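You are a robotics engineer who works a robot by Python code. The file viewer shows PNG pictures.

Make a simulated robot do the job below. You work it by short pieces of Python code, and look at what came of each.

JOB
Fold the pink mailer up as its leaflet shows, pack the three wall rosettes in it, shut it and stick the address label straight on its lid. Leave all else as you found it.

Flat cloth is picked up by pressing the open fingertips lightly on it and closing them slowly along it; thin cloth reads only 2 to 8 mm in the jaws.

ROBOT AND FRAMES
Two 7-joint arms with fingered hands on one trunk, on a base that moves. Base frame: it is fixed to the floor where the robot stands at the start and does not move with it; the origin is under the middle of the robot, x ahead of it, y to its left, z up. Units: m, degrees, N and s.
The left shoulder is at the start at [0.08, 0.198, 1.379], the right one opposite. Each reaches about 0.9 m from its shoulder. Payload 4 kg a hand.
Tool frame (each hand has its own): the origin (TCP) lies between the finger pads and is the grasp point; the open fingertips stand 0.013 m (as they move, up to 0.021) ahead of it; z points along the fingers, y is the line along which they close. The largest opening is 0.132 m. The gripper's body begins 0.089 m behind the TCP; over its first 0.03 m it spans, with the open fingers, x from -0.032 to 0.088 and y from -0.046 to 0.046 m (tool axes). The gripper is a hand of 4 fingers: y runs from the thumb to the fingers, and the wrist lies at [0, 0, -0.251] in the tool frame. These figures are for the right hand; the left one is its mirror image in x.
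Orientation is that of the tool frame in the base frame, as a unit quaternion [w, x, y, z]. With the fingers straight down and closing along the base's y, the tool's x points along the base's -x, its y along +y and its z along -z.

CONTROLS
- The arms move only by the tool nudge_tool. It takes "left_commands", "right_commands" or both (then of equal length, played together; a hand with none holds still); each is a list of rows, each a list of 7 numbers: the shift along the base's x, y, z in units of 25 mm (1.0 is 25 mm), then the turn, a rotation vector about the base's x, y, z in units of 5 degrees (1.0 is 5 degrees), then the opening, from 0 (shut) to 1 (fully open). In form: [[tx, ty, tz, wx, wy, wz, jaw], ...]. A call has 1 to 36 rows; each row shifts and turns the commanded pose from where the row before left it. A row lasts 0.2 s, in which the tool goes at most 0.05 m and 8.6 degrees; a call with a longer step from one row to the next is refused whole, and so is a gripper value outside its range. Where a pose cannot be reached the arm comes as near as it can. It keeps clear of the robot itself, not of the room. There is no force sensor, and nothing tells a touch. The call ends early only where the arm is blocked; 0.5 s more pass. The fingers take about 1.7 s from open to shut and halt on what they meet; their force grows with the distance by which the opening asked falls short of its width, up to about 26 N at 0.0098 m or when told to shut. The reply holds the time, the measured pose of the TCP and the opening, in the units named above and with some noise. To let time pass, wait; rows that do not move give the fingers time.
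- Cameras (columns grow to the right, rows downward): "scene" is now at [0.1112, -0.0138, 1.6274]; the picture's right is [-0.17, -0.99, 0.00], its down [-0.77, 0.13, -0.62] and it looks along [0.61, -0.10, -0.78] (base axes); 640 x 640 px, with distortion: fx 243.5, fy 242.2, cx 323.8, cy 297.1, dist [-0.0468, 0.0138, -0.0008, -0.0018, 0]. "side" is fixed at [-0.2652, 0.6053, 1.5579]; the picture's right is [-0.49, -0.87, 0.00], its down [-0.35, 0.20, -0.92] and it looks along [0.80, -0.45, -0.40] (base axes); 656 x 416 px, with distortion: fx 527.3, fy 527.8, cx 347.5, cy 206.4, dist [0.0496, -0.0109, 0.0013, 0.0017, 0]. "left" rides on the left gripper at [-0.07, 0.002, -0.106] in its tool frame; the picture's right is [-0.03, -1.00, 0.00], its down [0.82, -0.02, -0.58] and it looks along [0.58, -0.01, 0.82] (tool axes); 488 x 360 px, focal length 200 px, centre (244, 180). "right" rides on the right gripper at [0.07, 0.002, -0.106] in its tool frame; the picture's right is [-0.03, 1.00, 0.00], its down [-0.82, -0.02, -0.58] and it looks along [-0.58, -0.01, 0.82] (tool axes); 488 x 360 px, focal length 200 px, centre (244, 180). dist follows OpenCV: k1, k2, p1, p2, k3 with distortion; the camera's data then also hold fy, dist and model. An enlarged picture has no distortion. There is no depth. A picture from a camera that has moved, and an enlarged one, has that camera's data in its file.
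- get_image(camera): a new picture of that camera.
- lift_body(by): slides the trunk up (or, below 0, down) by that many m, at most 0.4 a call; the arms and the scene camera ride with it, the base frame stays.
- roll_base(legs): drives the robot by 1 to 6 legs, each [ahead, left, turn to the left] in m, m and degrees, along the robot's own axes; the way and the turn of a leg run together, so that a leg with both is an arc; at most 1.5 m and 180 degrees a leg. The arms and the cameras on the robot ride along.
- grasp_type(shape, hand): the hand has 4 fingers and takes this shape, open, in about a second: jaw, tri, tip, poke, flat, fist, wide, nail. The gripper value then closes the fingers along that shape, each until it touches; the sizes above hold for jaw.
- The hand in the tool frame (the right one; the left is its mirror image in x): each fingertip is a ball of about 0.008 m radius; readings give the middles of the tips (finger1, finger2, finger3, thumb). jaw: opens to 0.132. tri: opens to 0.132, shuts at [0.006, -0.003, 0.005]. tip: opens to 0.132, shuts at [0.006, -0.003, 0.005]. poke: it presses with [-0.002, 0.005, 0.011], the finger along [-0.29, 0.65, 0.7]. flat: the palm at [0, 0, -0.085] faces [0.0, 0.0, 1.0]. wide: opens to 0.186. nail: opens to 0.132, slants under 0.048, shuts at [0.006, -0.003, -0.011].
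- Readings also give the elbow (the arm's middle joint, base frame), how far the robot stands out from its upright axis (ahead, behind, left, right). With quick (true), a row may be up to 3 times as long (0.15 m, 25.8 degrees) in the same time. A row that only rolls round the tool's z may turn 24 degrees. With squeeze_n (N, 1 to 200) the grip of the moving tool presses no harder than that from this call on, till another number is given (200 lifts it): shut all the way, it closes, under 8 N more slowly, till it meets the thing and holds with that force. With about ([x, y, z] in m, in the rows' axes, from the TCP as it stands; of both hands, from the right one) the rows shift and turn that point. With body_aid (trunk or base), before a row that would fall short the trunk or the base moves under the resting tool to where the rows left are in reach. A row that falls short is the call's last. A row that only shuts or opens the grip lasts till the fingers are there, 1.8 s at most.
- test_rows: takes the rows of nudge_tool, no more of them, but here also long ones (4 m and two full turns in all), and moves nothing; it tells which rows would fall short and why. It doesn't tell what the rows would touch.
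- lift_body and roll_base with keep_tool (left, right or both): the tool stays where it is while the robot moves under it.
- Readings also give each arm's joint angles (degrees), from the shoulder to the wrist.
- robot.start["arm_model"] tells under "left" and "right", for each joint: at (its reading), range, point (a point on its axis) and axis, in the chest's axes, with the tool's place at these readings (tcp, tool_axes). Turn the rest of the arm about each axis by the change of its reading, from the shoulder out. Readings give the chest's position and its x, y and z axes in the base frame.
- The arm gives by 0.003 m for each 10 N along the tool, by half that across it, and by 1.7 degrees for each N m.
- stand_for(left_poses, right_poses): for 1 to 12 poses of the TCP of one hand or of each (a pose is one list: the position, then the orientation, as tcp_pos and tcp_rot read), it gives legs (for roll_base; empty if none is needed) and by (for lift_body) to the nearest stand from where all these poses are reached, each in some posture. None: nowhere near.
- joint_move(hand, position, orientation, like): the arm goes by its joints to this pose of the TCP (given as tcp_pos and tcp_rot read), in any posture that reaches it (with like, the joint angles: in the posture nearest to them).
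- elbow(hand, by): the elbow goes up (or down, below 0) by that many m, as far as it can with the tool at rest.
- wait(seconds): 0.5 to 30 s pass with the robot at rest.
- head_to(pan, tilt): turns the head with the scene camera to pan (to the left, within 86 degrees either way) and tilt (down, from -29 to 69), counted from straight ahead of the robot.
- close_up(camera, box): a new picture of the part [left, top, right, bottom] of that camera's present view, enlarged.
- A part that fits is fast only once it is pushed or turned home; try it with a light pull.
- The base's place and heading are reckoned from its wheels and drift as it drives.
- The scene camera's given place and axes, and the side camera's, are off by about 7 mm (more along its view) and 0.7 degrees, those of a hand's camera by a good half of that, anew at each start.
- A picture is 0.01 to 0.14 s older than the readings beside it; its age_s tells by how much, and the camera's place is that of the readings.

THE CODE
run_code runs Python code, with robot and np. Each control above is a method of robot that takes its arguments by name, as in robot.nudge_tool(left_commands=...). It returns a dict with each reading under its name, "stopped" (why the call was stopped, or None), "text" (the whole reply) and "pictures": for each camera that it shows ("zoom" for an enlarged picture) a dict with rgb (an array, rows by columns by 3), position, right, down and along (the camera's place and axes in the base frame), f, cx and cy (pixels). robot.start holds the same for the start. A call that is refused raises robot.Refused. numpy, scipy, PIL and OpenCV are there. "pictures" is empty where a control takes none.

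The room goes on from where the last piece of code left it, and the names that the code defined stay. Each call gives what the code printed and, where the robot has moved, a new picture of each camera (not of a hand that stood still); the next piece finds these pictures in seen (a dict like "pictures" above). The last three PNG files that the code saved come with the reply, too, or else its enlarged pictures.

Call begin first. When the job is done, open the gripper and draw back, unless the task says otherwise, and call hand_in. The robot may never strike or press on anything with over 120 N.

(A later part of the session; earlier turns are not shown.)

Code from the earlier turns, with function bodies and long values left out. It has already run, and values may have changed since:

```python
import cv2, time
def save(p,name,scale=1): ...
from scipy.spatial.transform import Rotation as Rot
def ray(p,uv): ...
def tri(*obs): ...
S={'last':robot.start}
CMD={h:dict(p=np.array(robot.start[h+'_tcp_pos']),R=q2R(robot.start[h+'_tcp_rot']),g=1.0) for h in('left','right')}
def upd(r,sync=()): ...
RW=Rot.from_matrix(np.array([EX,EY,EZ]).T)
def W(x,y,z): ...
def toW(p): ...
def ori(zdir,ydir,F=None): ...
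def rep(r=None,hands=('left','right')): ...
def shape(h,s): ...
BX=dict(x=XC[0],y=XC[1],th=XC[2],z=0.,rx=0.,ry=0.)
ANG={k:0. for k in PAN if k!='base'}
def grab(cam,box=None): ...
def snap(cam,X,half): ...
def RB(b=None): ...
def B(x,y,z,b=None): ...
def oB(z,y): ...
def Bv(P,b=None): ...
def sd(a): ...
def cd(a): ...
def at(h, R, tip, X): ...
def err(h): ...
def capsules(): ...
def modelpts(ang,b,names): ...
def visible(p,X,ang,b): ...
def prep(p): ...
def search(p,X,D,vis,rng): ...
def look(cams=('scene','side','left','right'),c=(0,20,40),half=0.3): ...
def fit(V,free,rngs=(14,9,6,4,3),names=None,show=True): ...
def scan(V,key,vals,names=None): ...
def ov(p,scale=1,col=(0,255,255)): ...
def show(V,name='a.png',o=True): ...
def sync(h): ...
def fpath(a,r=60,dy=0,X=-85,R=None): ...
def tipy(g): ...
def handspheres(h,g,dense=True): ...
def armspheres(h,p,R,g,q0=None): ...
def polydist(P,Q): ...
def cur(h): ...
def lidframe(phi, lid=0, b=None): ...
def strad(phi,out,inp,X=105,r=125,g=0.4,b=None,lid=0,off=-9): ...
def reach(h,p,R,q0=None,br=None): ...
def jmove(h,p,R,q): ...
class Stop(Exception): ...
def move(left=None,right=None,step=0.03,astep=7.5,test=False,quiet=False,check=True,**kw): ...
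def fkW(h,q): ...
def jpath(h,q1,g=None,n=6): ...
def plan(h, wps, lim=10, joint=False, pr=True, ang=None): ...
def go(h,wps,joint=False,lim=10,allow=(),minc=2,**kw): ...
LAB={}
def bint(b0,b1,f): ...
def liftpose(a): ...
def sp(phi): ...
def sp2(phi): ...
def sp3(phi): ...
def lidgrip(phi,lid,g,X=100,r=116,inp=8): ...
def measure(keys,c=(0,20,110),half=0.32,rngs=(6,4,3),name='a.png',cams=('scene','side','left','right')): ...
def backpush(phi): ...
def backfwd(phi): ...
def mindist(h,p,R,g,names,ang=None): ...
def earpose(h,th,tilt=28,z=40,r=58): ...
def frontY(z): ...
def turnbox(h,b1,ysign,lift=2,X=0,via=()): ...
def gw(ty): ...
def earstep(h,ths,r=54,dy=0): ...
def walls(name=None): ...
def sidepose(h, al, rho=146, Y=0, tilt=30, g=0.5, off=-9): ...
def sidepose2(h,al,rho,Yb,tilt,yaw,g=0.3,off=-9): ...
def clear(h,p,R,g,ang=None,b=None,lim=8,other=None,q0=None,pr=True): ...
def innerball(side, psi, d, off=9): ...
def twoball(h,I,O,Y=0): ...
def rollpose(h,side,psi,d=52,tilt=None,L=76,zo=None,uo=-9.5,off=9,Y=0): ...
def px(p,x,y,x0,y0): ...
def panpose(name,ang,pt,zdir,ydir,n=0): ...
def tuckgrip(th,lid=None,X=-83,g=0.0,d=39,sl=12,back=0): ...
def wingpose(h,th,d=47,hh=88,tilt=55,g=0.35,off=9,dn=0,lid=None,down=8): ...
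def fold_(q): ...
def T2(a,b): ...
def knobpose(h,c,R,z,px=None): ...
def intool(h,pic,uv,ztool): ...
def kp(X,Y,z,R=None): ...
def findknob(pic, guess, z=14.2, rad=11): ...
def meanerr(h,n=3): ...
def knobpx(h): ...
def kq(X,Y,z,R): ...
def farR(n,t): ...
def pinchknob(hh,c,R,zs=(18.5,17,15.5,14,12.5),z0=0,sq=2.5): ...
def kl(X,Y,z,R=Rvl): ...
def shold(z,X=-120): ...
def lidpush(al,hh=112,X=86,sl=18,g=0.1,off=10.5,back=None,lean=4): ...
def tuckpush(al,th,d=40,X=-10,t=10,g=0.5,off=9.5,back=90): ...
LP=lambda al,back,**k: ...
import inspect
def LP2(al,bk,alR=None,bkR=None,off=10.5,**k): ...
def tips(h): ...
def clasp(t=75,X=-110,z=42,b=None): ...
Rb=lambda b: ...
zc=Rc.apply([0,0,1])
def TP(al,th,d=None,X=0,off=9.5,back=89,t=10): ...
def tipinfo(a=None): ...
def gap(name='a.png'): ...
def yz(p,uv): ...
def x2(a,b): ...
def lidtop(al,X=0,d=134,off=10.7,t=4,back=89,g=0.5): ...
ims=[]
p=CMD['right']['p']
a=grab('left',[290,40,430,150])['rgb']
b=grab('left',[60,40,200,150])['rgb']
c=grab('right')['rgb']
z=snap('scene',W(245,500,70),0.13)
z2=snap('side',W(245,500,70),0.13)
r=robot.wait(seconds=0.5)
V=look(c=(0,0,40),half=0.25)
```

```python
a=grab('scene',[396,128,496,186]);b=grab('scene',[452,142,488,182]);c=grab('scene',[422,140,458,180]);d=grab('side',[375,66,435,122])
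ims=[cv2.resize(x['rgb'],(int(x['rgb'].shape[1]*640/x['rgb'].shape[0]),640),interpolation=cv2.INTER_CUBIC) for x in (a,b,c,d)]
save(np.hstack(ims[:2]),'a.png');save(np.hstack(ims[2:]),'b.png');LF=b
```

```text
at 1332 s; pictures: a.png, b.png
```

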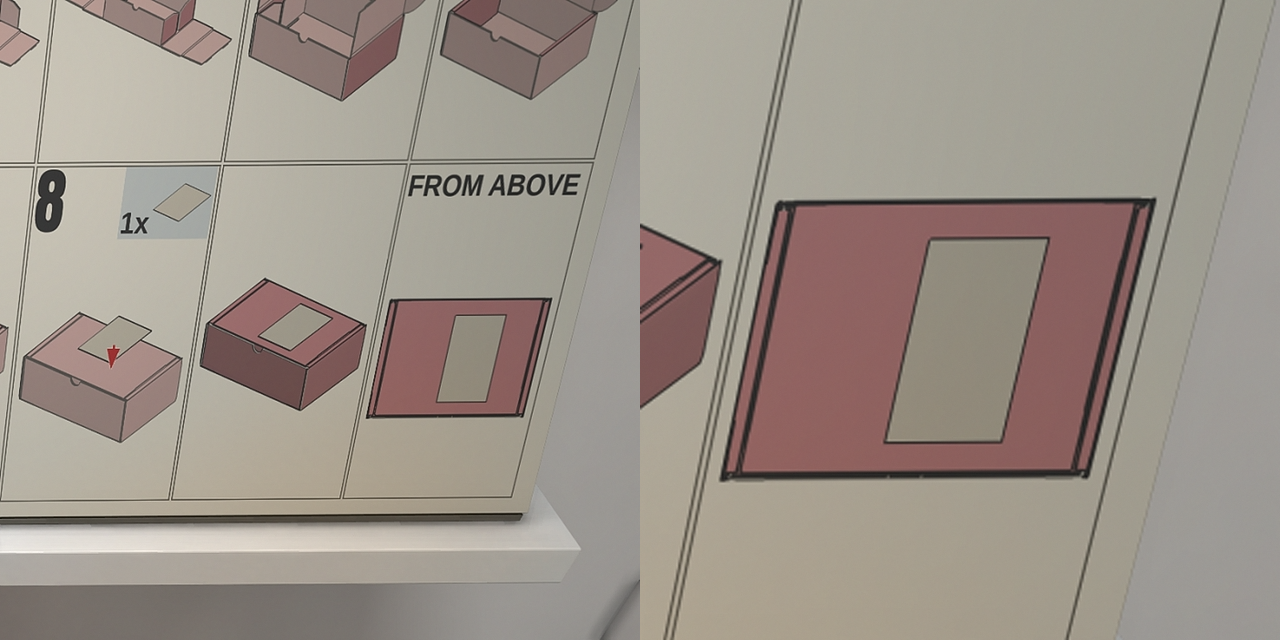

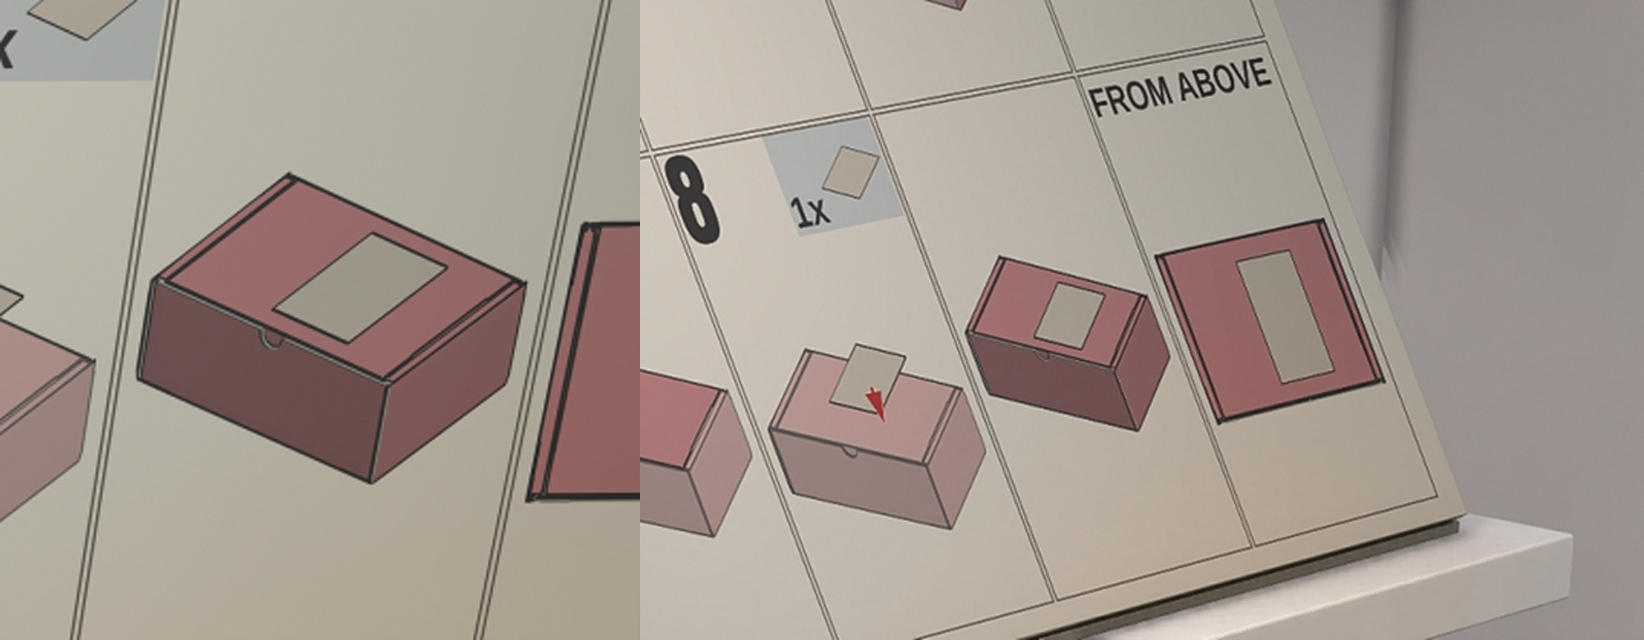

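```python
def labR(phi,ys,th=0): 
    Rz=Rot.from_euler('z',th,degrees=True)
    return ori(Rz.apply([0,cd(phi),-sd(phi)]),Rz.apply([0,ys*sd(phi),ys*cd(phi)]))
for dz in (0,-0.06):
  S['dz']=dz;print('dz',dz)
  for ys in (1,-1):
    for phi in (8,14):
        R=labR(phi,ys,-1);p=at('right',R,(0,0,5),W(245,466,73));print('pick',ys,phi,end=' ');clear('right',p,R,0.2,q0=np.array([10,20,20,40,60,-60,0.]))
    for x,y,th in ((35,129,20.4),(40,200,20),(60,250,20),(60,250,0),(40,180,40)):
        b=dict(BX,x=x,y=y,th=th);R=labR(14,ys,th);p=at('right',R,(0,0,5),Bv([20,-47,106],b));print('place',ys,x,y,th,end=' ');clear('right',p,R,0.0,b=b,q0=np.array([10,-20,20,90,60,-60,0.]))
S['dz']=0;print(robot.start['arm_model']['right']['range'])
```

```text
dz 0
pick 1 8 right reach [  5  43 -19  41 -18  20   7] {'DISP:Mtip': -1, 'DISP:Md': 4}
pick 1 14 right reach [   4   36  -12   50  123   -5 -122] {'DISP:Ptip': 8, 'DISP:Mtip': 1, 'DISP:Md': 6}
place 1 35 129 20.4 right reach [-19 -50  26 104  20  -5 -17] {'front:Mm': 2, 'lid:Md': 6, 'lid:Mm': 3, 'tuck:Mm': 3}
place 1 40 200 20 right reach [-12 -32  14 105  39 -16 -32] {'front:Mm': 2, 'lid:Md': 6, 'lid:Mm': 3, 'tuck:Mm': 3}
place 1 60 250 20 right reach [ -5 -23  12 101  52 -24 -42] {'front:Mm': 2, 'lid:Md': 6, 'lid:Mm': 3, 'tuck:Mm': 3}
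place 1 60 250 0 right reach [-29 -22  11 100 -53 -37  75] {'front:Mm': 2, 'lid:Md': 6, 'lid:Mm': 3, 'tuck:Mm': 3}
place 1 40 180 40 right reach [ 11 -24  12 102  89 -61 -63] {'front:Mm': 2, 'lid:Md': 6, 'lid:Mm': 3, 'tuck:Mm': 3}
pick -1 8 right NO-REACH [  5  38 -12  42 162 -17  25] {'DISP:Ptip': -1, 'DISP:Pd': 4}
pick -1 14 right reach [  4  28   8  36 142  -7  41] {'DISP:Ptip': 1, 'DISP:Pd': 6, 'DISP:Mtip': 8}
place -1 35 129 20.4 right reach [-20 -60  44  93  79  -1 101] {'front:Pm': 2, 'lid:Pd': 6, 'lid:Pm': 3, 'tuck:Pm': 3}
place -1 40 200 20 right reach [-12 -50  49  82  64 -11 120] {'front:Pm': 2, 'lid:Pd': 6, 'lid:Pm': 3, 'tuck:Pm': 3}
place -1 60 250 20 right reach [ -5 -38  43  80  65 -20 122] {'front:Pm': 2, 'lid:Pd': 6, 'lid:Pm': 3, 'tuck:Pm': 3}
place -1 60 250 0 right reach [ -29  -23   14   99  -53  -37 -104] {'front:Pm': 2, 'lid:Pd': 6, 'lid:Pm': 3, 'tuck:Pm': 3}
place -1 40 180 40 right reach [ 11 -36  34  88  91 -60 112] {'front:Pm': 2, 'lid:Pd': 6, 'lid:Pm': 3, 'tuck:Pm': 3}
dz -0.06
pick 1 8 right reach [  4  32 -12  63  75  -5 -73] {'DISP:Mtip': -1, 'DISP:Md': 4}
pick 1 14 right reach [  4  19  17  49  25 -11 -19] {'DISP:Ptip': 8, 'DISP:Mtip': 1, 'DISP:Md': 6}
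place 1 35 129 20.4 right reach [-19 -51  23 118   9 -17  -1] {'front:Mm': 2, 'lid:Md': 6, 'lid:Mm': 3, 'tuck:Mm': 3}
place 1 40 200 20 right reach [-12 -37  22 113  28 -26 -15] {'front:Mm': 2, 'lid:Md': 6, 'lid:Mm': 3, 'tuck:Mm': 3}
place 1 60 250 20 right reach [ -5 -28  21 107  41 -33 -25] {'front:Mm': 2, 'lid:Md': 6, 'lid:Mm': 3, 'tuck:Mm': 3}
place 1 60 250 0 right reach [-29 -28  23 105 -39 -43  63] {'front:Mm': 2, 'lid:Md': 6, 'lid:Mm': 3, 'tuck:Mm': 3}
place 1 40 180 40 right reach [ 11 -28  18 110  83 -66 -50] {'front:Mm': 2, 'lid:Md': 6, 'lid:Mm': 3, 'tuck:Mm': 3}
pick -1 8 right reach [  5  18  23  38 134  -6  49] {'DISP:Ptip': -1, 'DISP:Pd': 4}
pick -1 14 right reach [  4  12  46  17 105  -4  77] {'DISP:Ptip': 1, 'DISP:Pd': 6, 'DISP:Mtip': 8}
place -1 35 129 20.4 right NO-REACH [-19 -64  45 105  15 -11 170] {'front:Pm': 2, 'lid:Pd': 6, 'lid:Pm': 3, 'tuck:Pm': 3}
place -1 40 200 20 right reach [-12 -59  60  86  40 -16 147] {'front:Pm': 2, 'lid:Pd': 6, 'lid:Pm': 3, 'tuck:Pm': 3}
place -1 60 250 20 right reach [ -5 -45  52  86  49 -26 143] {'front:Pm': 2, 'lid:Pd': 6, 'lid:Pm': 3, 'tuck:Pm': 3}
place -1 60 250 0 right reach [ -29  -26   20  106  -39  -43 -118] {'front:Pm': 2, 'lid:Pd': 6, 'lid:Pm': 3, 'tuck:Pm': 3}
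place -1 40 180 40 right reach [ 11 -41  41  95  86 -64 124] {'front:Pm': 2, 'lid:Pd': 6, 'lid:Pm': 3, 'tuck:Pm': 3, 'FOLD': -3}
[[-107.0, 107.0], [-66.0, 124.0], [-26.0, 95.0], [2.0, 147.0], [-164.0, 164.0], [-164.0, 164.0], [-172.0, 172.0]]
at 1332 s; pictures: none, as the robot has not moved
```

```python
move(left=[(W(-230,150,110),oB([sd(50),0,-cd(50)],[0,1,0],dict(BX,th=0)) if 'b' in inspect.signature(oB).parameters else ori([sd(50),0,-cd(50)],[0,1,0]),0.7)])
shape('left','jaw')
move(left=[(W(-240,200,170),ori([sd(25),0,-cd(25)],[0,1,0]),0.3)])
Rp=oB([0,sd(12),-cd(12)],[-1,0,0])
def PB(Y,z): return at('right',Rp,(-18,0,5),B(0,Y,z))
w=[(W(200,20,160),Rp,0.9),(PB(-102,125),Rp,0.9),(PB(-102,35),Rp,0.9)]
plan('right',w,lim=15,joint=False);print(S['worst'])
clear('right',PB(-86,35)+W(10,105,0)-W(0,0,0),Rp,0.9,b=dict(BX,x=BX['x']+10,y=BX['y']+105))
```

```text
left W [-231.6  151.5  109.7] err [-1.6  1.5 -0.3] deg [0.3 0.  0.1] w 0.1299 J [  30    0   65   21   99 -140   31]
 t 1333.0 chest z 1.3337
left W [-239.9  201.5  166.9] err [ 0.1  1.5 -3.1] deg [-0.1  0.2  0. ] w 0.0753 J [  19    3   74   26   80 -141   44]
 t 1335.1 chest z 1.3335
plan right [ -25  -41   49   95   36 -112  -50] {'FOLD': -3, 'front:Ptip': 14, 'front:Mtip': 14}
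{'FOLD': -3, 'front:Ptip': 14, 'front:Mtip': 14}
right reach [ -16  -17   44   77   38 -113  -57] {'front:Ptip': 0, 'front:Pd': 0, 'front:Pm': 3, 'front:Mtip': 0, 'front:Md': 0, 'front:Mm': 3, 'tuck:Ptip': 2, 'tuck:Pd': 3, 'tuck:Pm': 7, 'tuck:Mtip': 2, 'tuck:Md': 3, 'tuck:Mm': 7}
at 1335 s; pictures: scene, left, side
```

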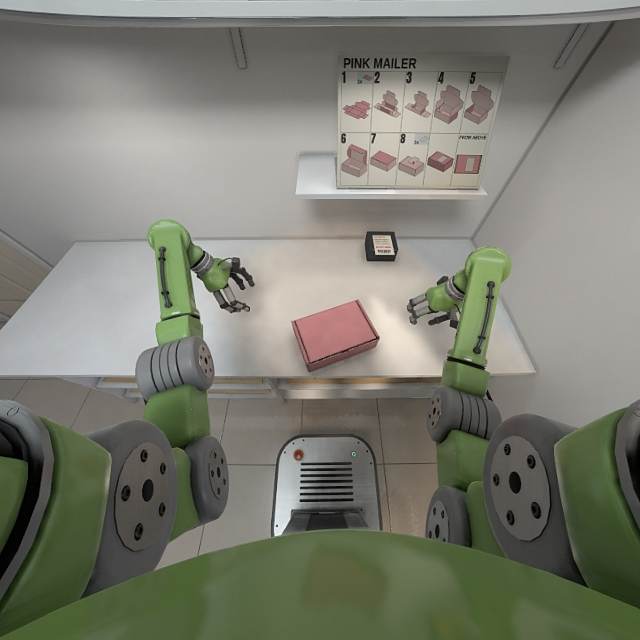

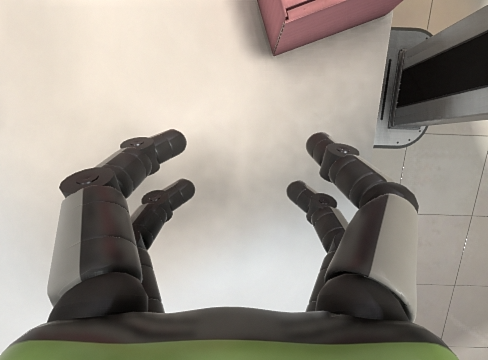

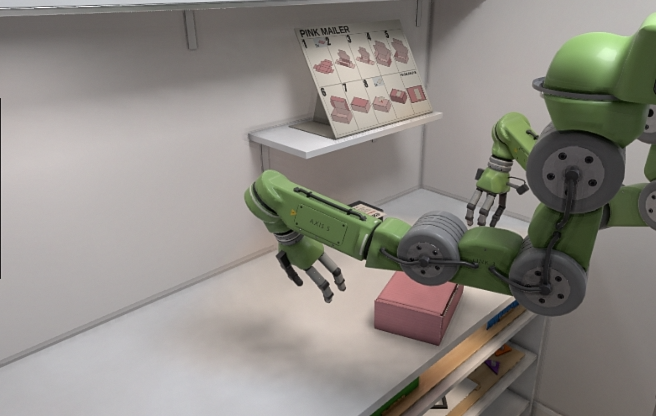

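```python
Rp=oB([0,sd(9),-cd(9)],[-1,0,0])
w=[(W(130,100,140),Rp,0.9),(PB(-100,125),Rp,0.9)]
go('right',w)
go('right',[(PB(-100,38),Rp,0.9)],step=0.02)
dW=W(8,108,0)-W(0,0,0)
move(right=[(PB(-86,38),None,None),(PB(-86,38)+dW,None,None)],step=0.008)
p=CMD['right']['p'];ey=RB().apply([0,1,0])
move(right=[(p-ey*0.02,None,None),(p-ey*0.025+np.array([0,0,0.1]),None,None),(W(220,170,150),None,0.3)])
BX.update(x=BX['x']+8,y=BX['y']+108)
V=look(c=(0,0,40),half=0.25);fit(V,['x','y','th']);fit(V,['x','y','th','lid','back','front'],rngs=(6,4,3));show(V)
```

```text
right W [ 75.8  17.4 128. ] err [-0.6 -0.3  0.9] deg [ 0.3 -0.2  0.1] w 0.1184 J [ -25  -48   72   91   48 -134  -37]
 t 1338.2 chest z 1.3345
right W [75.6 17.3 41.4] err [-0.8 -0.3  1.3] deg [ 0.2 -0.1  0.1] w 0.1184 J [ -25  -43   58   88   37 -114  -49]
 t 1339.7 chest z 1.3346
right W [ 79.7 140.1  40.7] err [0.2 1.3 0.6] deg [-0.  -0.2  0.3] w 0.1185 J [ -17  -18   54   65   37 -112  -57]
 t 1343.3 chest z 1.34
right W [219.3 167.7 149.2] err [-0.7 -2.3 -0.8] deg [-0.1  0.1  0.3] w 0.0458 J [   5  -18   69   62   53 -133  -65]
 t 1345.7 chest z 1.3486
fit {'x': 36.6, 'y': 236.0, 'th': 20.4} score 0.445
fit {'x': 35.7, 'y': 236.0, 'th': 20.5, 'lid': 89.9, 'back': 89.8, 'front': 87.9} score 0.46
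at 1346 s; pictures: scene, right, left, side, a.png
```

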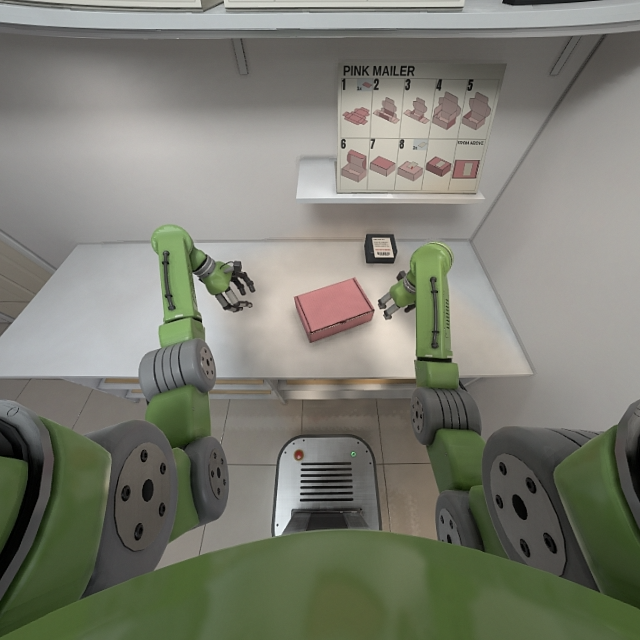

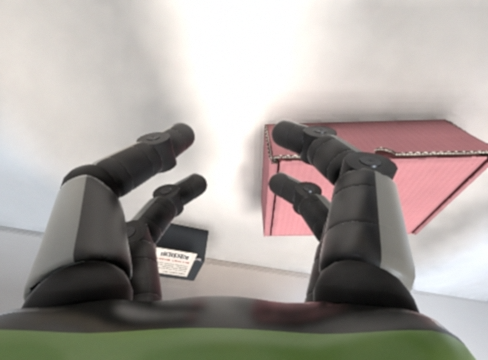

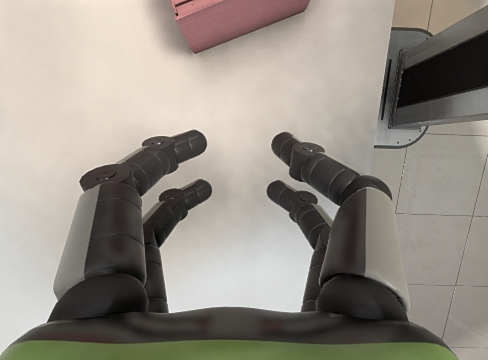

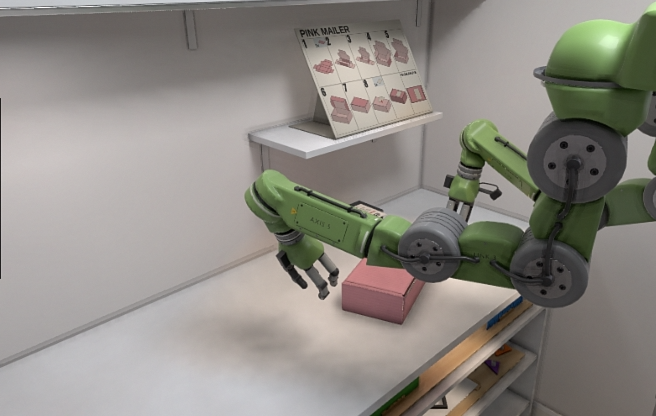

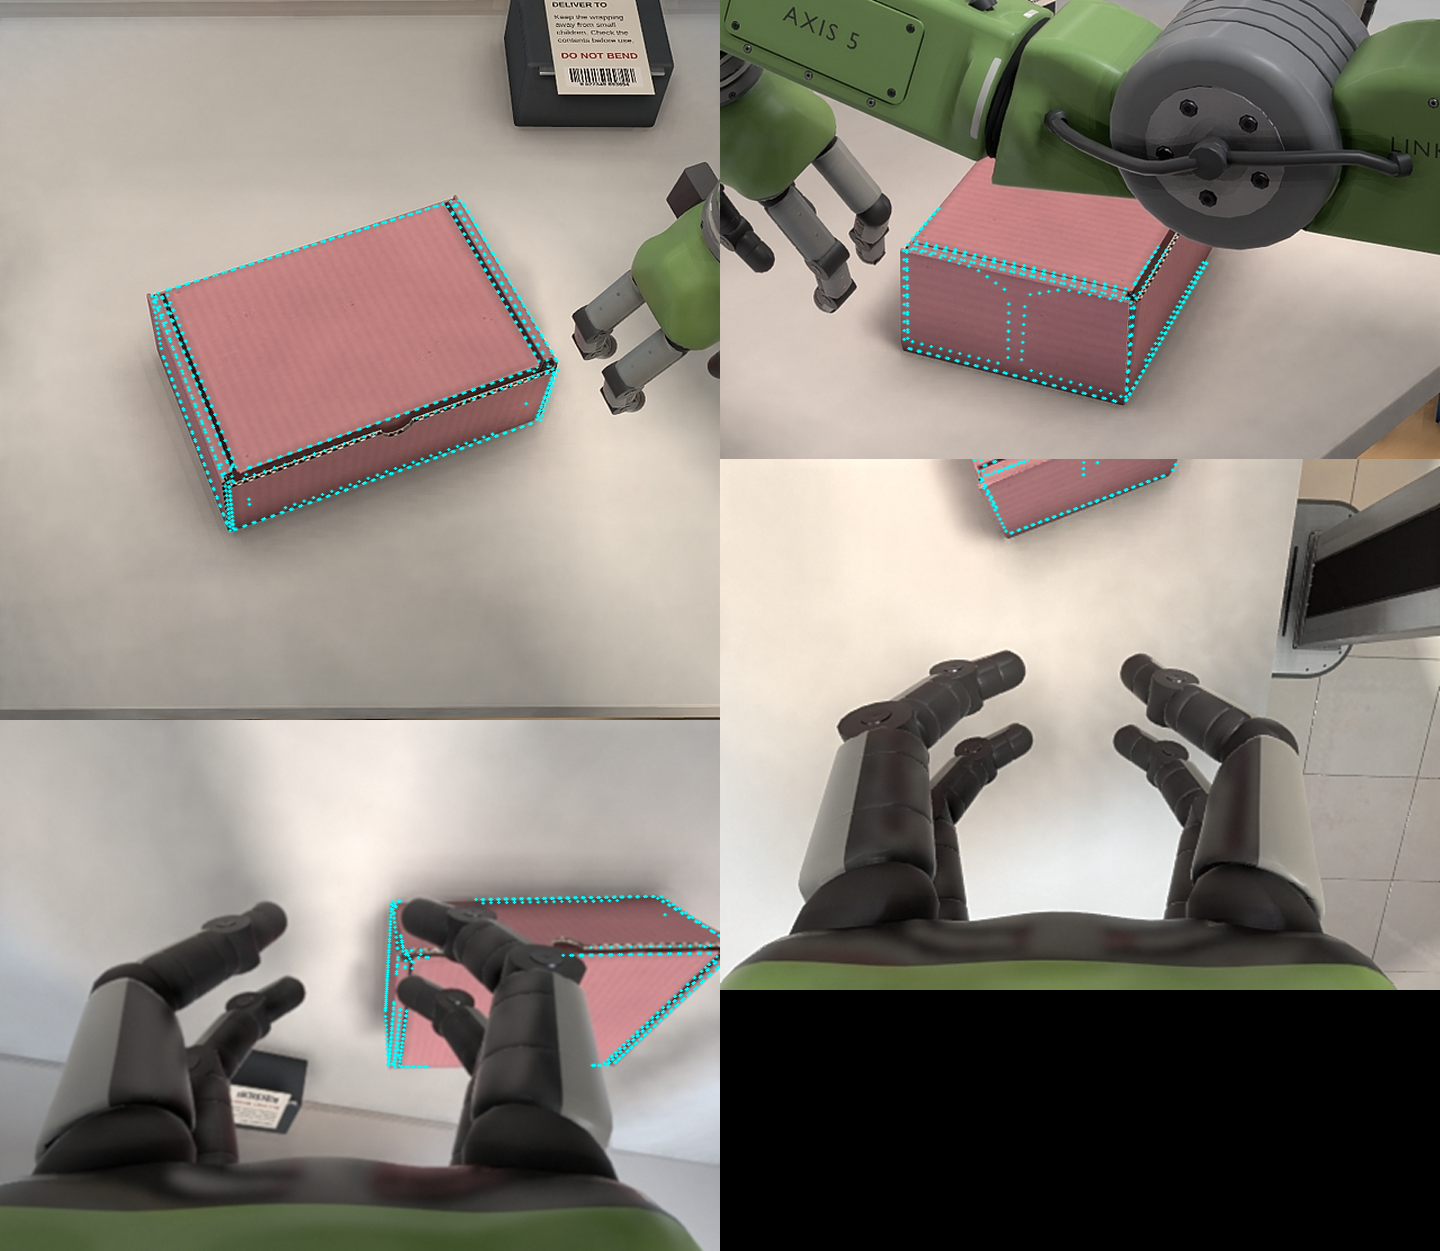

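```python
def lpress(X,Y,z,t=25,g=0.15):
    R=oB([sd(t),0,-cd(t)],[0,1,0]);return at('left',R,(-18,0,5),B(X,Y,z)),R,g
for dz in (-0.05,-0.09,-0.13):
    S['dz']=dz;print('dz',dz)
    R=labR(13,1,-1)
    for Y in (400,466):
        p=at('right',R,(0,0,5),W(245,Y,73));clear('right',p,R,0.2,q0=np.array([4,10,20,60,20,-20,-10.]),lim=25)
    R=labR(13,1,20.5);p=at('right',R,(0,0,5),B(20,-47,106));ok,h,q=clear('right',p,R,0.0,q0=np.array([-5,-28,20,100,40,-30,-20.]),pr=False);print('place',ok,q.astype(int),fold_(q))
    for t in (25,40): ok,h,q=clear('left',*lpress(20,45,92,t),pr=False);print('left',t,ok,q.astype(int),h)
S['dz']=0
```

```text
dz -0.05
right reach [  5   6  15  65  29 -12 -24] {'sideR:cam': 17, 'stripR:cam': 17, 'inR:cam': 22}
right reach [  4  29  -5  56  43  -6 -41] {'DISP:Ptip': 8, 'DISP:Pd': 11, 'DISP:Mtip': 0, 'DISP:Md': 6, 'DISP:Mm': 22}
place True [-11 -29  19 103  37 -23 -26] 0
left 25 True [ -13   13   56   29   52 -101   65] {'back:Ptip': 4, 'back:Pd': 2, 'back:Pm': 8, 'lid:Ptip': -8, 'lid:Mtip': -7, 'lid:Pd': -6, 'lid:Pm': 7, 'lid:Md': -6, 'lid:Mm': 7}
left 40 True [ -8   6  55  35  63 -92  54] {'back:Ptip': 4, 'back:Pd': -4, 'back:Pm': -3, 'lid:Ptip': 0, 'lid:Mtip': 0, 'lid:Pd': -8, 'lid:Pm': -3, 'lid:Md': -8, 'lid:Mm': -4}
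dz -0.09
right reach [  5   2  22  68  21 -19 -12] {'sideR:cam': 17, 'stripR:cam': 17, 'inR:cam': 22}
right reach [  4  19  15  54  22 -13 -16] {'DISP:Ptip': 8, 'DISP:Pd': 11, 'DISP:Mtip': 0, 'DISP:Md': 6, 'DISP:Mm': 22}
place True [-11 -32  25 108  31 -29 -17] 0
left 25 True [ -13   13   62   27   55 -107   70] {'back:Ptip': 4, 'back:Pd': 2, 'back:Pm': 8, 'lid:Ptip': -8, 'lid:Mtip': -7, 'lid:Pd': -6, 'lid:Pm': 7, 'lid:Md': -6, 'lid:Mm': 7}
left 40 True [ -8   4  62  34  64 -97  58] {'back:Ptip': 4, 'back:Pd': -4, 'back:Pm': -3, 'lid:Ptip': 0, 'lid:Mtip': 0, 'lid:Pd': -8, 'lid:Pm': -3, 'lid:Md': -8, 'lid:Mm': -4}
dz -0.13
right reach [  5   0  28  72  18 -26  -5] {'sideR:cam': 17, 'stripR:cam': 17, 'inR:cam': 22}
right reach [  5  15  21  58  18 -21  -8] {'DISP:Ptip': 8, 'DISP:Pd': 11, 'DISP:Mtip': 0, 'DISP:Md': 6, 'DISP:Mm': 22}
place True [-11 -34  30 111  29 -37  -9] 0
left 25 True [ -13   14   67   26   57 -112   74] {'back:Ptip': 4, 'back:Pd': 2, 'back:Pm': 8, 'lid:Ptip': -8, 'lid:Mtip': -7, 'lid:Pd': -6, 'lid:Pm': 7, 'lid:Md': -6, 'lid:Mm': 7}
left 40 True [  -8    4   68   33   66 -102   63] {'back:Ptip': 4, 'back:Pd': -4, 'back:Pm': -3, 'lid:Ptip': 0, 'lid:Mtip': 0, 'lid:Pd': -8, 'lid:Pm': -3, 'lid:Md': -8, 'lid:Mm': -4}
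at 1346 s; pictures: none, as the robot has not moved
```

```python
def lpress(X,Y,z,t=25,g=0.15):
    R=oB([sd(t),0,-cd(t)],[0,1,0]);return at('left',R,(18,0,5),B(X,Y,z)),R,g
RL=labR(13,1,-1)
go('right',[(W(255,260,165),labR(50,1,5),0.3)])
r=robot.lift_body(by=-0.11,keep_tool='both');print(r['stopped']);upd(r,['left','right']);CMD['left']['g']=0.3;CMD['right']['g']=0.3;rep()
go('right',[(W(248,350,125),labR(20,1,-1),0.25),(at('right',RL,(0,0,5),W(246,415,78)),RL,0.25)])
a=snap('scene',W(245,480,70),0.13);b=snap('side',W(245,480,70),0.13);c=grab('right');show([a,b,c],o=False)
```

```text
right W [255.2 259.4 166.2] err [ 0.2 -0.6  1.2] deg [-0.1 -0.2  0.1] w 0.0406 J [ 10 -25  68  67  35 -84   8]
 t 1349.1 chest z 1.3433
None
left W [-242.   201.3  167.8] err [0. 0. 0.] deg [0. 0. 0.] w 0.0401 J [  19    4   76   26   83 -145   47]
right W [254.8 258.8 167.6] err [0. 0. 0.] deg [0. 0. 0.] w 0.0406 J [ 10 -23  67  71  37 -91  12]
 t 1351.8 chest z 1.3156
right W [244.3 411.7  79.8] err [-1.7  1.6  0.7] deg [ 0.1 -0.   0.1] w 0.0331 J [  5  11  13  59  40  -8 -37]
 t 1353.9 chest z 1.3157
at 1354 s; pictures: scene, right, side, a.png
```

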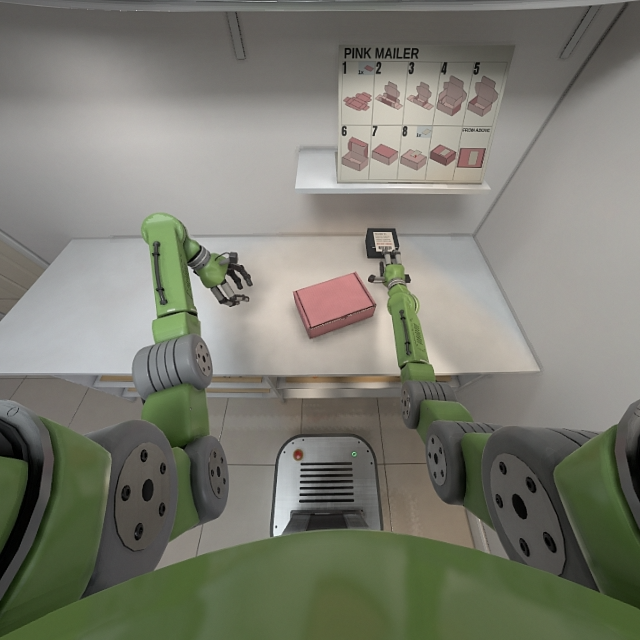

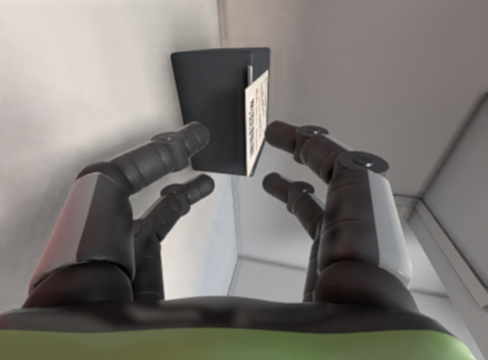

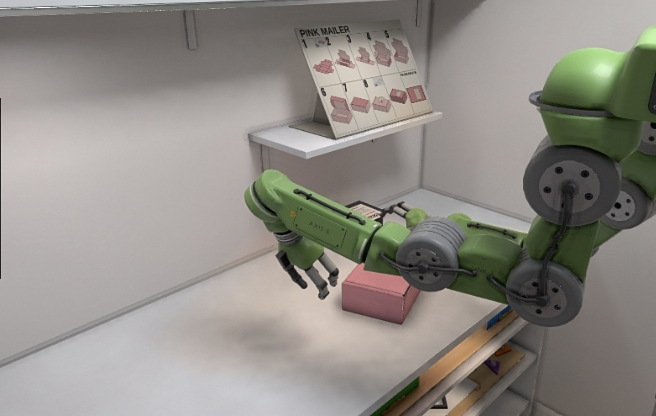

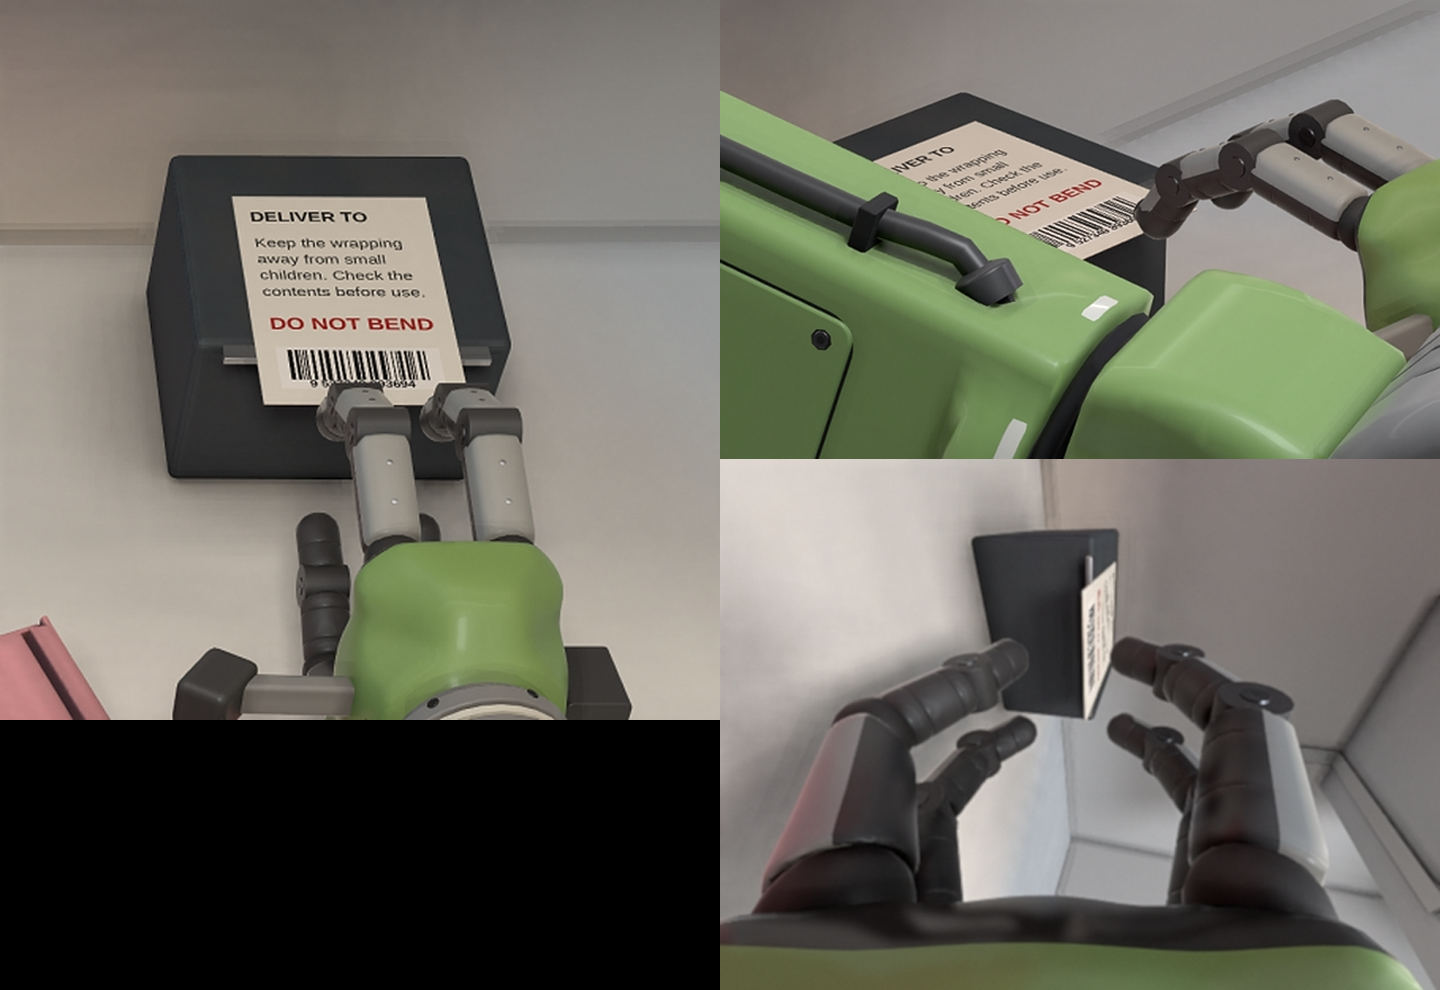

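```python
print(r['text'][:400])
r=robot.lift_body(by=-0.07,keep_tool='both');print(r['text'][:300]);upd(r,['left','right']);CMD['left']['g']=0.3;CMD['right']['g']=0.25;rep()
zr=grab('right',[190,40,320,190]);zs=snap('scene',W(245,490,70),0.09);show([zr,zs],o=False);print(zr['rgb'].shape,zs['rgb'].shape)
```

```text
t: 1351.8
left_tcp_pos: [0.6001, 0.1875, 0.968]
left_tcp_rot: [0.173, 0.587, 0.78, -0.13]
left_grip_width: 0.0401
left_shape: jaw
left_fingertips: [[-0.0179, 0.0285, 0.005], [0.0177, 0.0269, 0.0044], [0.0179, -0.0281, 0.005], [-0.0176, -0.0274, 0.0052]]
left_joint angles: [18.7, 3.5, 76.0, 25.7, 83.1, -144.7, 47.4]
left_elbow: [0.3167, 0.1181, 1.1548]
right_tcp_pos: [0.7931, -0.2738, 0.9678]
right
t: 1356.7
left_tcp_pos: [0.601, 0.1866, 0.9695]
left_tcp_rot: [0.173, 0.587, 0.78, -0.129]
left_grip_width: 0.0401
left_shape: jaw
left_fingertips: [[-0.0179, 0.0285, 0.005], [0.0177, 0.0269, 0.0044], [0.0179, -0.0281, 0.005], [-0.0176, -0.0274, 0.0052]]
left_joint angles: [18.7, 4.2, 78.1, 24.6, 86
left W [-240.9  201.9  169.3] err [0. 0. 0.] deg [0. 0. 0.] w 0.0401 J [  19    4   78   25   86 -148   51]
right W [245.1 412.1  77.8] err [0. 0. 0.] deg [0. 0. 0.] w 0.0331 J [  5  10  14  62  28 -11 -24]
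 t 1356.7 chest z 1.3
(360, 488, 3) (640, 640, 3)
at 1357 s; pictures: scene, side, a.png
```

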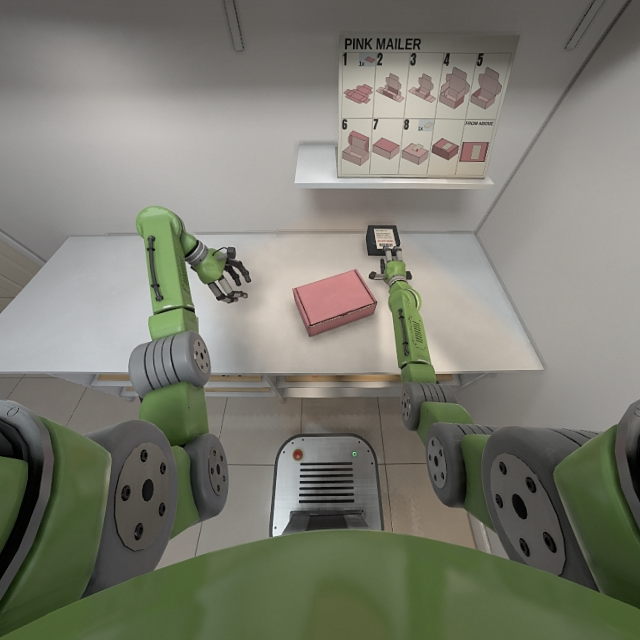

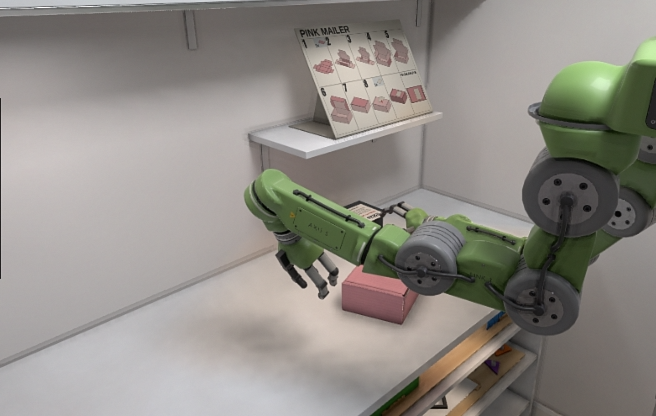

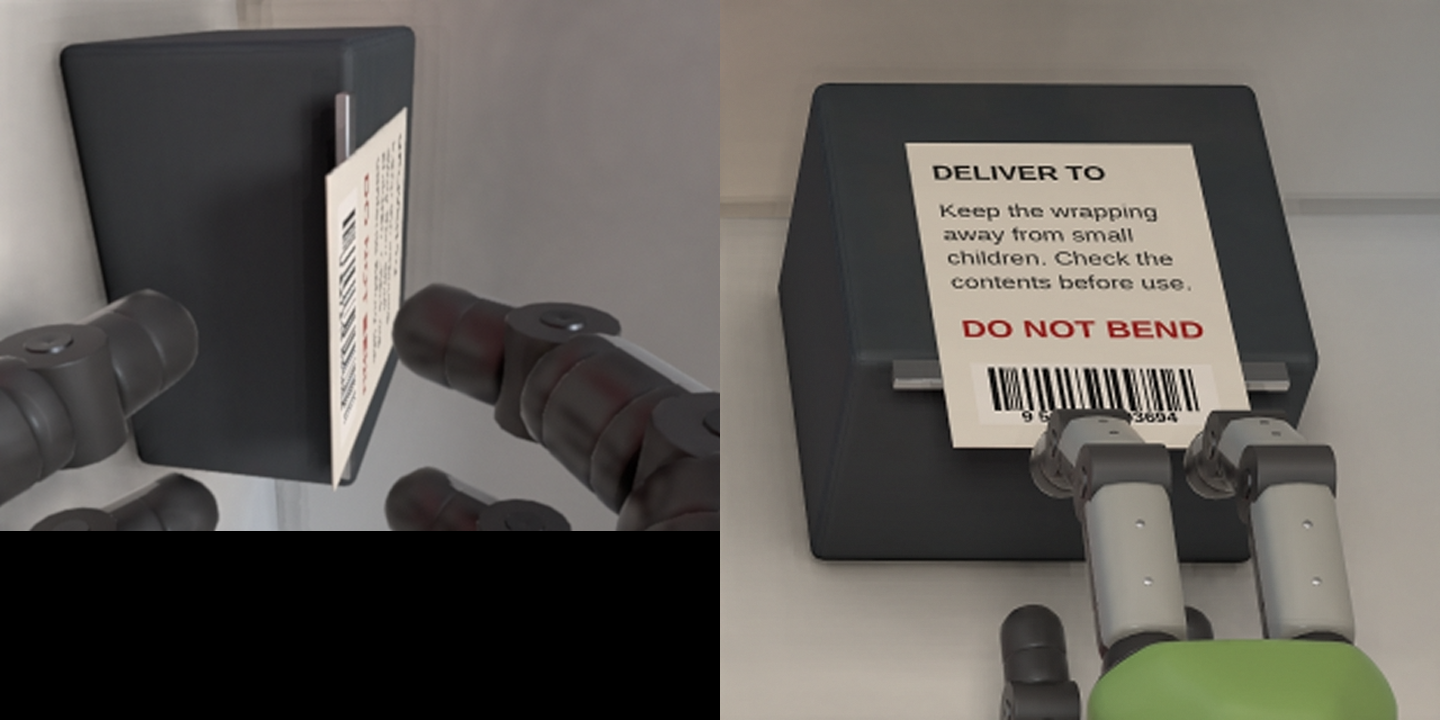

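```python
f1=lambda u,v:(u/1.4754,v/1.4754);f2=lambda u,v:((u-720)/1.125,v/1.125)
def T(a,b):
    o=tri((zr,f1(*a)),(zs,f2(*b)));return o
for n,a,b in (('fl',(327,175),(952,447)),('bl',(406,107),(905,143)),('bar',(341,96),(893,384))):
    o=T(a,b);print(n,toW(o[0]) if isinstance(o,tuple) else toW(o),o[1] if isinstance(o,tuple) else '')
for n,a in (('fl',(327,175)),('fr',(334,489))):
    o,d=ray(zr,f1(*a));ow=toW(o);dw=RW.inv().apply(d);print(n,[np.round(ow+dw*(Y-ow[1])/dw[1],1) for Y in (454,457,460)])
print(LAB)
```

```text
fl [206.9 454.4  75. ] [0.0007, 0.0007]
bl [210.6 569.   74.4] [0.0012, 0.0012]
bar [196.5 480.1  72.2] [0.0012, 0.0012]
fl [array([207.6, 454. ,  75.1]), array([208.3, 457. ,  74.4]), array([208.9, 460. ,  73.7])]
fr [array([281.2, 454. ,  75.3]), array([283.4, 457. ,  74.6]), array([285.6, 460. ,  73.9])]
{'bl': array([209.9, 570.8,  73.1]), 'br': array([285.8, 569.3,  72.9]), 'fl': array([207.3, 456.9,  72.8]), 'fr': array([282.6, 455.3,  72.9])}
at 1357 s; pictures: none, as the robot has not moved
```

```python
RL=labR(11,1,-1.3)
go('right',[(at('right',RL,(0,0,5),W(245,440,74.5)),RL,0.14)],step=0.015,allow=('DISP',))
go('right',[(at('right',RL,(0,0,5),W(245.3,464.5,74.3)),RL,0.14)],step=0.008,allow=('DISP',))
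zr=grab('right',[170,60,330,230]);zs=snap('scene',W(245,480,70),0.09);show([zr,zs],o=False)
```

```text
right W [245.1 434.8  77.1] err [ 0.2 -0.3  1.6] deg [-0.1  0.1  0.3] w 0.0175 J [  5  22  -2  62  46  -6 -44]
 t 1357.7 chest z 1.3
plan right [  4  33 -12  59  79  -4 -78] {'DISP:Ptip': 5, 'DISP:Mtip': 0, 'DISP:Md': 6, 'DISP:Pd': 10}
right W [243.4 459.2  75.6] err [-1.8 -0.4  0.3] deg [-0.3 -0.  -0.3] w 0.0191 J [  4  32 -11  59  62  -4 -60]
 t 1360.0 chest z 1.3
at 1360 s; pictures: scene, right, side, a.png
```

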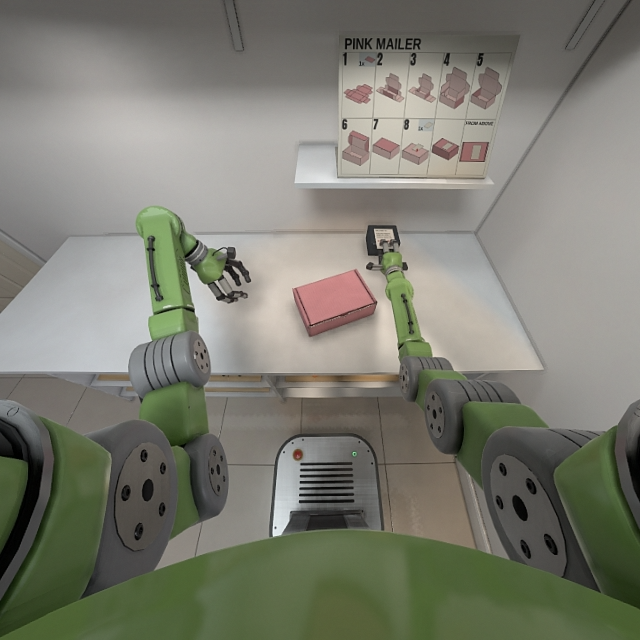

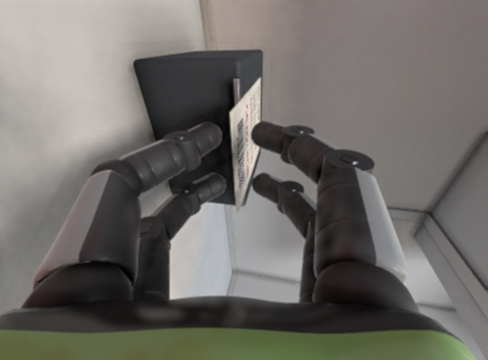

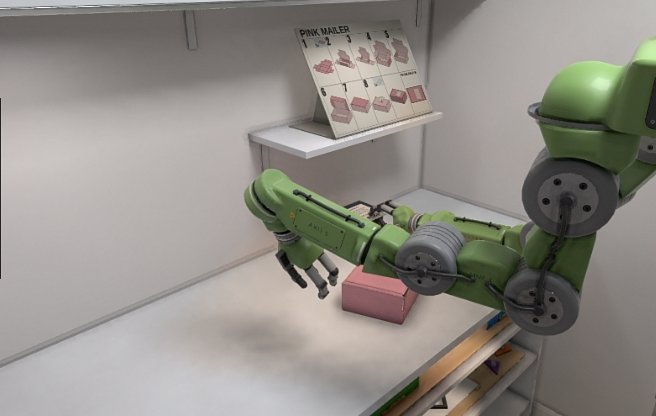

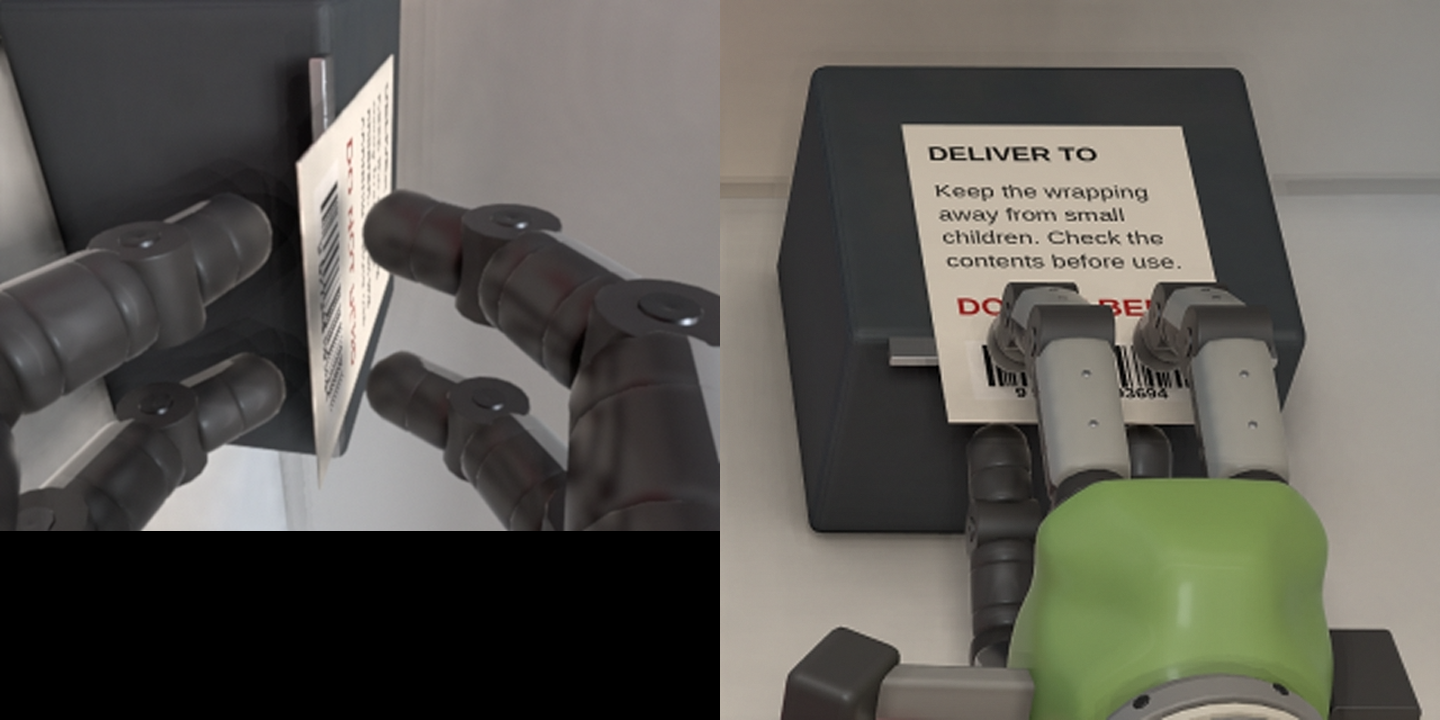

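```python
for n,a,X in (('fl',(297,162),207.3),('fr',(319,487),282.6),('bl',(392,54),210.2)):
    o,d=ray(zr,f1(*a));ow=toW(o);dw=RW.inv().apply(d);print(n,np.round(ow+dw*(X-ow[0])/dw[0],1))
o=T((297,162),(947,422));print(toW(o[0]),o[1])
r=robot.wait(seconds=0.5);p=np.array(r['right_tcp_pos']);q=r['right_tcp_rot'];R=Rot.from_quat([q[1],q[2],q[3],q[0]])
print([toW(p+R.apply(t)).round(1).tolist() for t in r['right_fingertips']])
```

```text
fl [207.3 453.3  77.9]
fr [282.6 455.3  77. ]
bl [210.2 557.8  78.4]
[205.5 450.6  78.8] [0.0007, 0.0007]
[[227.0, 467.6, 91.7], [262.4, 467.5, 91.3], [262.9, 461.3, 58.4], [225.8, 461.4, 57.1]]
at 1360 s; pictures: scene, side
```

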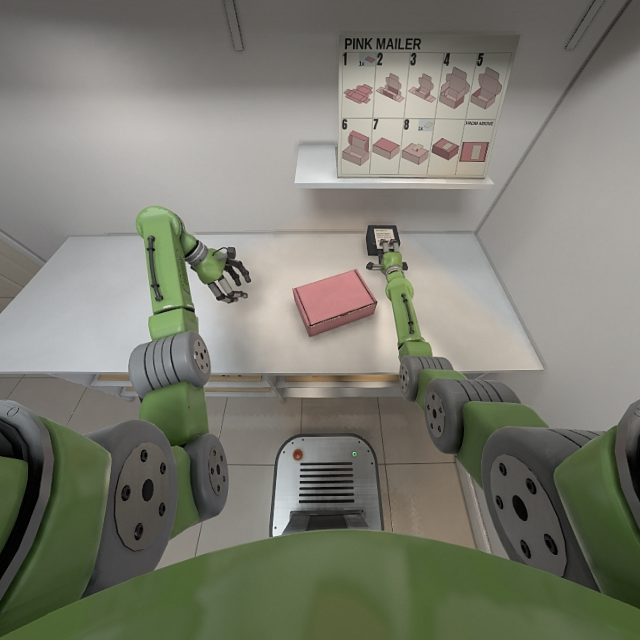

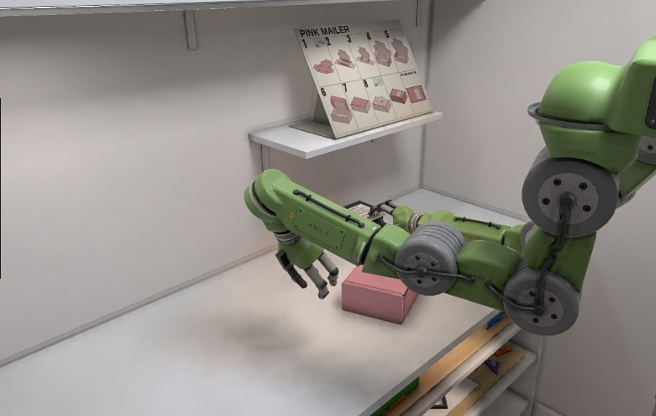

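```python
move(right=[(None,None,0.06)],quiet=True)
move(right=[(None,None,0.0)],squeeze_n=12)
z0=grab('right',[170,60,330,230])
p=CMD['right']['p']
move(right=[(p+W(0,-1,6)-W(0,0,0),None,None)],step=0.003)
zr=grab('right',[170,60,330,230]);zs=snap('scene',W(245,480,70),0.1);show([z0,zs,zr],o=False)
```

```text
right W [244.  459.9  75.8] err [-1.2  0.3  0.5] deg [-0.2 -0.  -0.3] w 0.0002 J [  4  32 -11  59  62  -4 -61]
 t 1362.7 chest z 1.3
right W [244.3 458.4  83.2] err [-0.9 -0.2  1.9] deg [ 0.   0.1 -0.1] w 0.0002 J [  4  30  -7  59  53  -5 -52]
 t 1363.6 chest z 1.3
at 1364 s; pictures: scene, right, side, a.png
```

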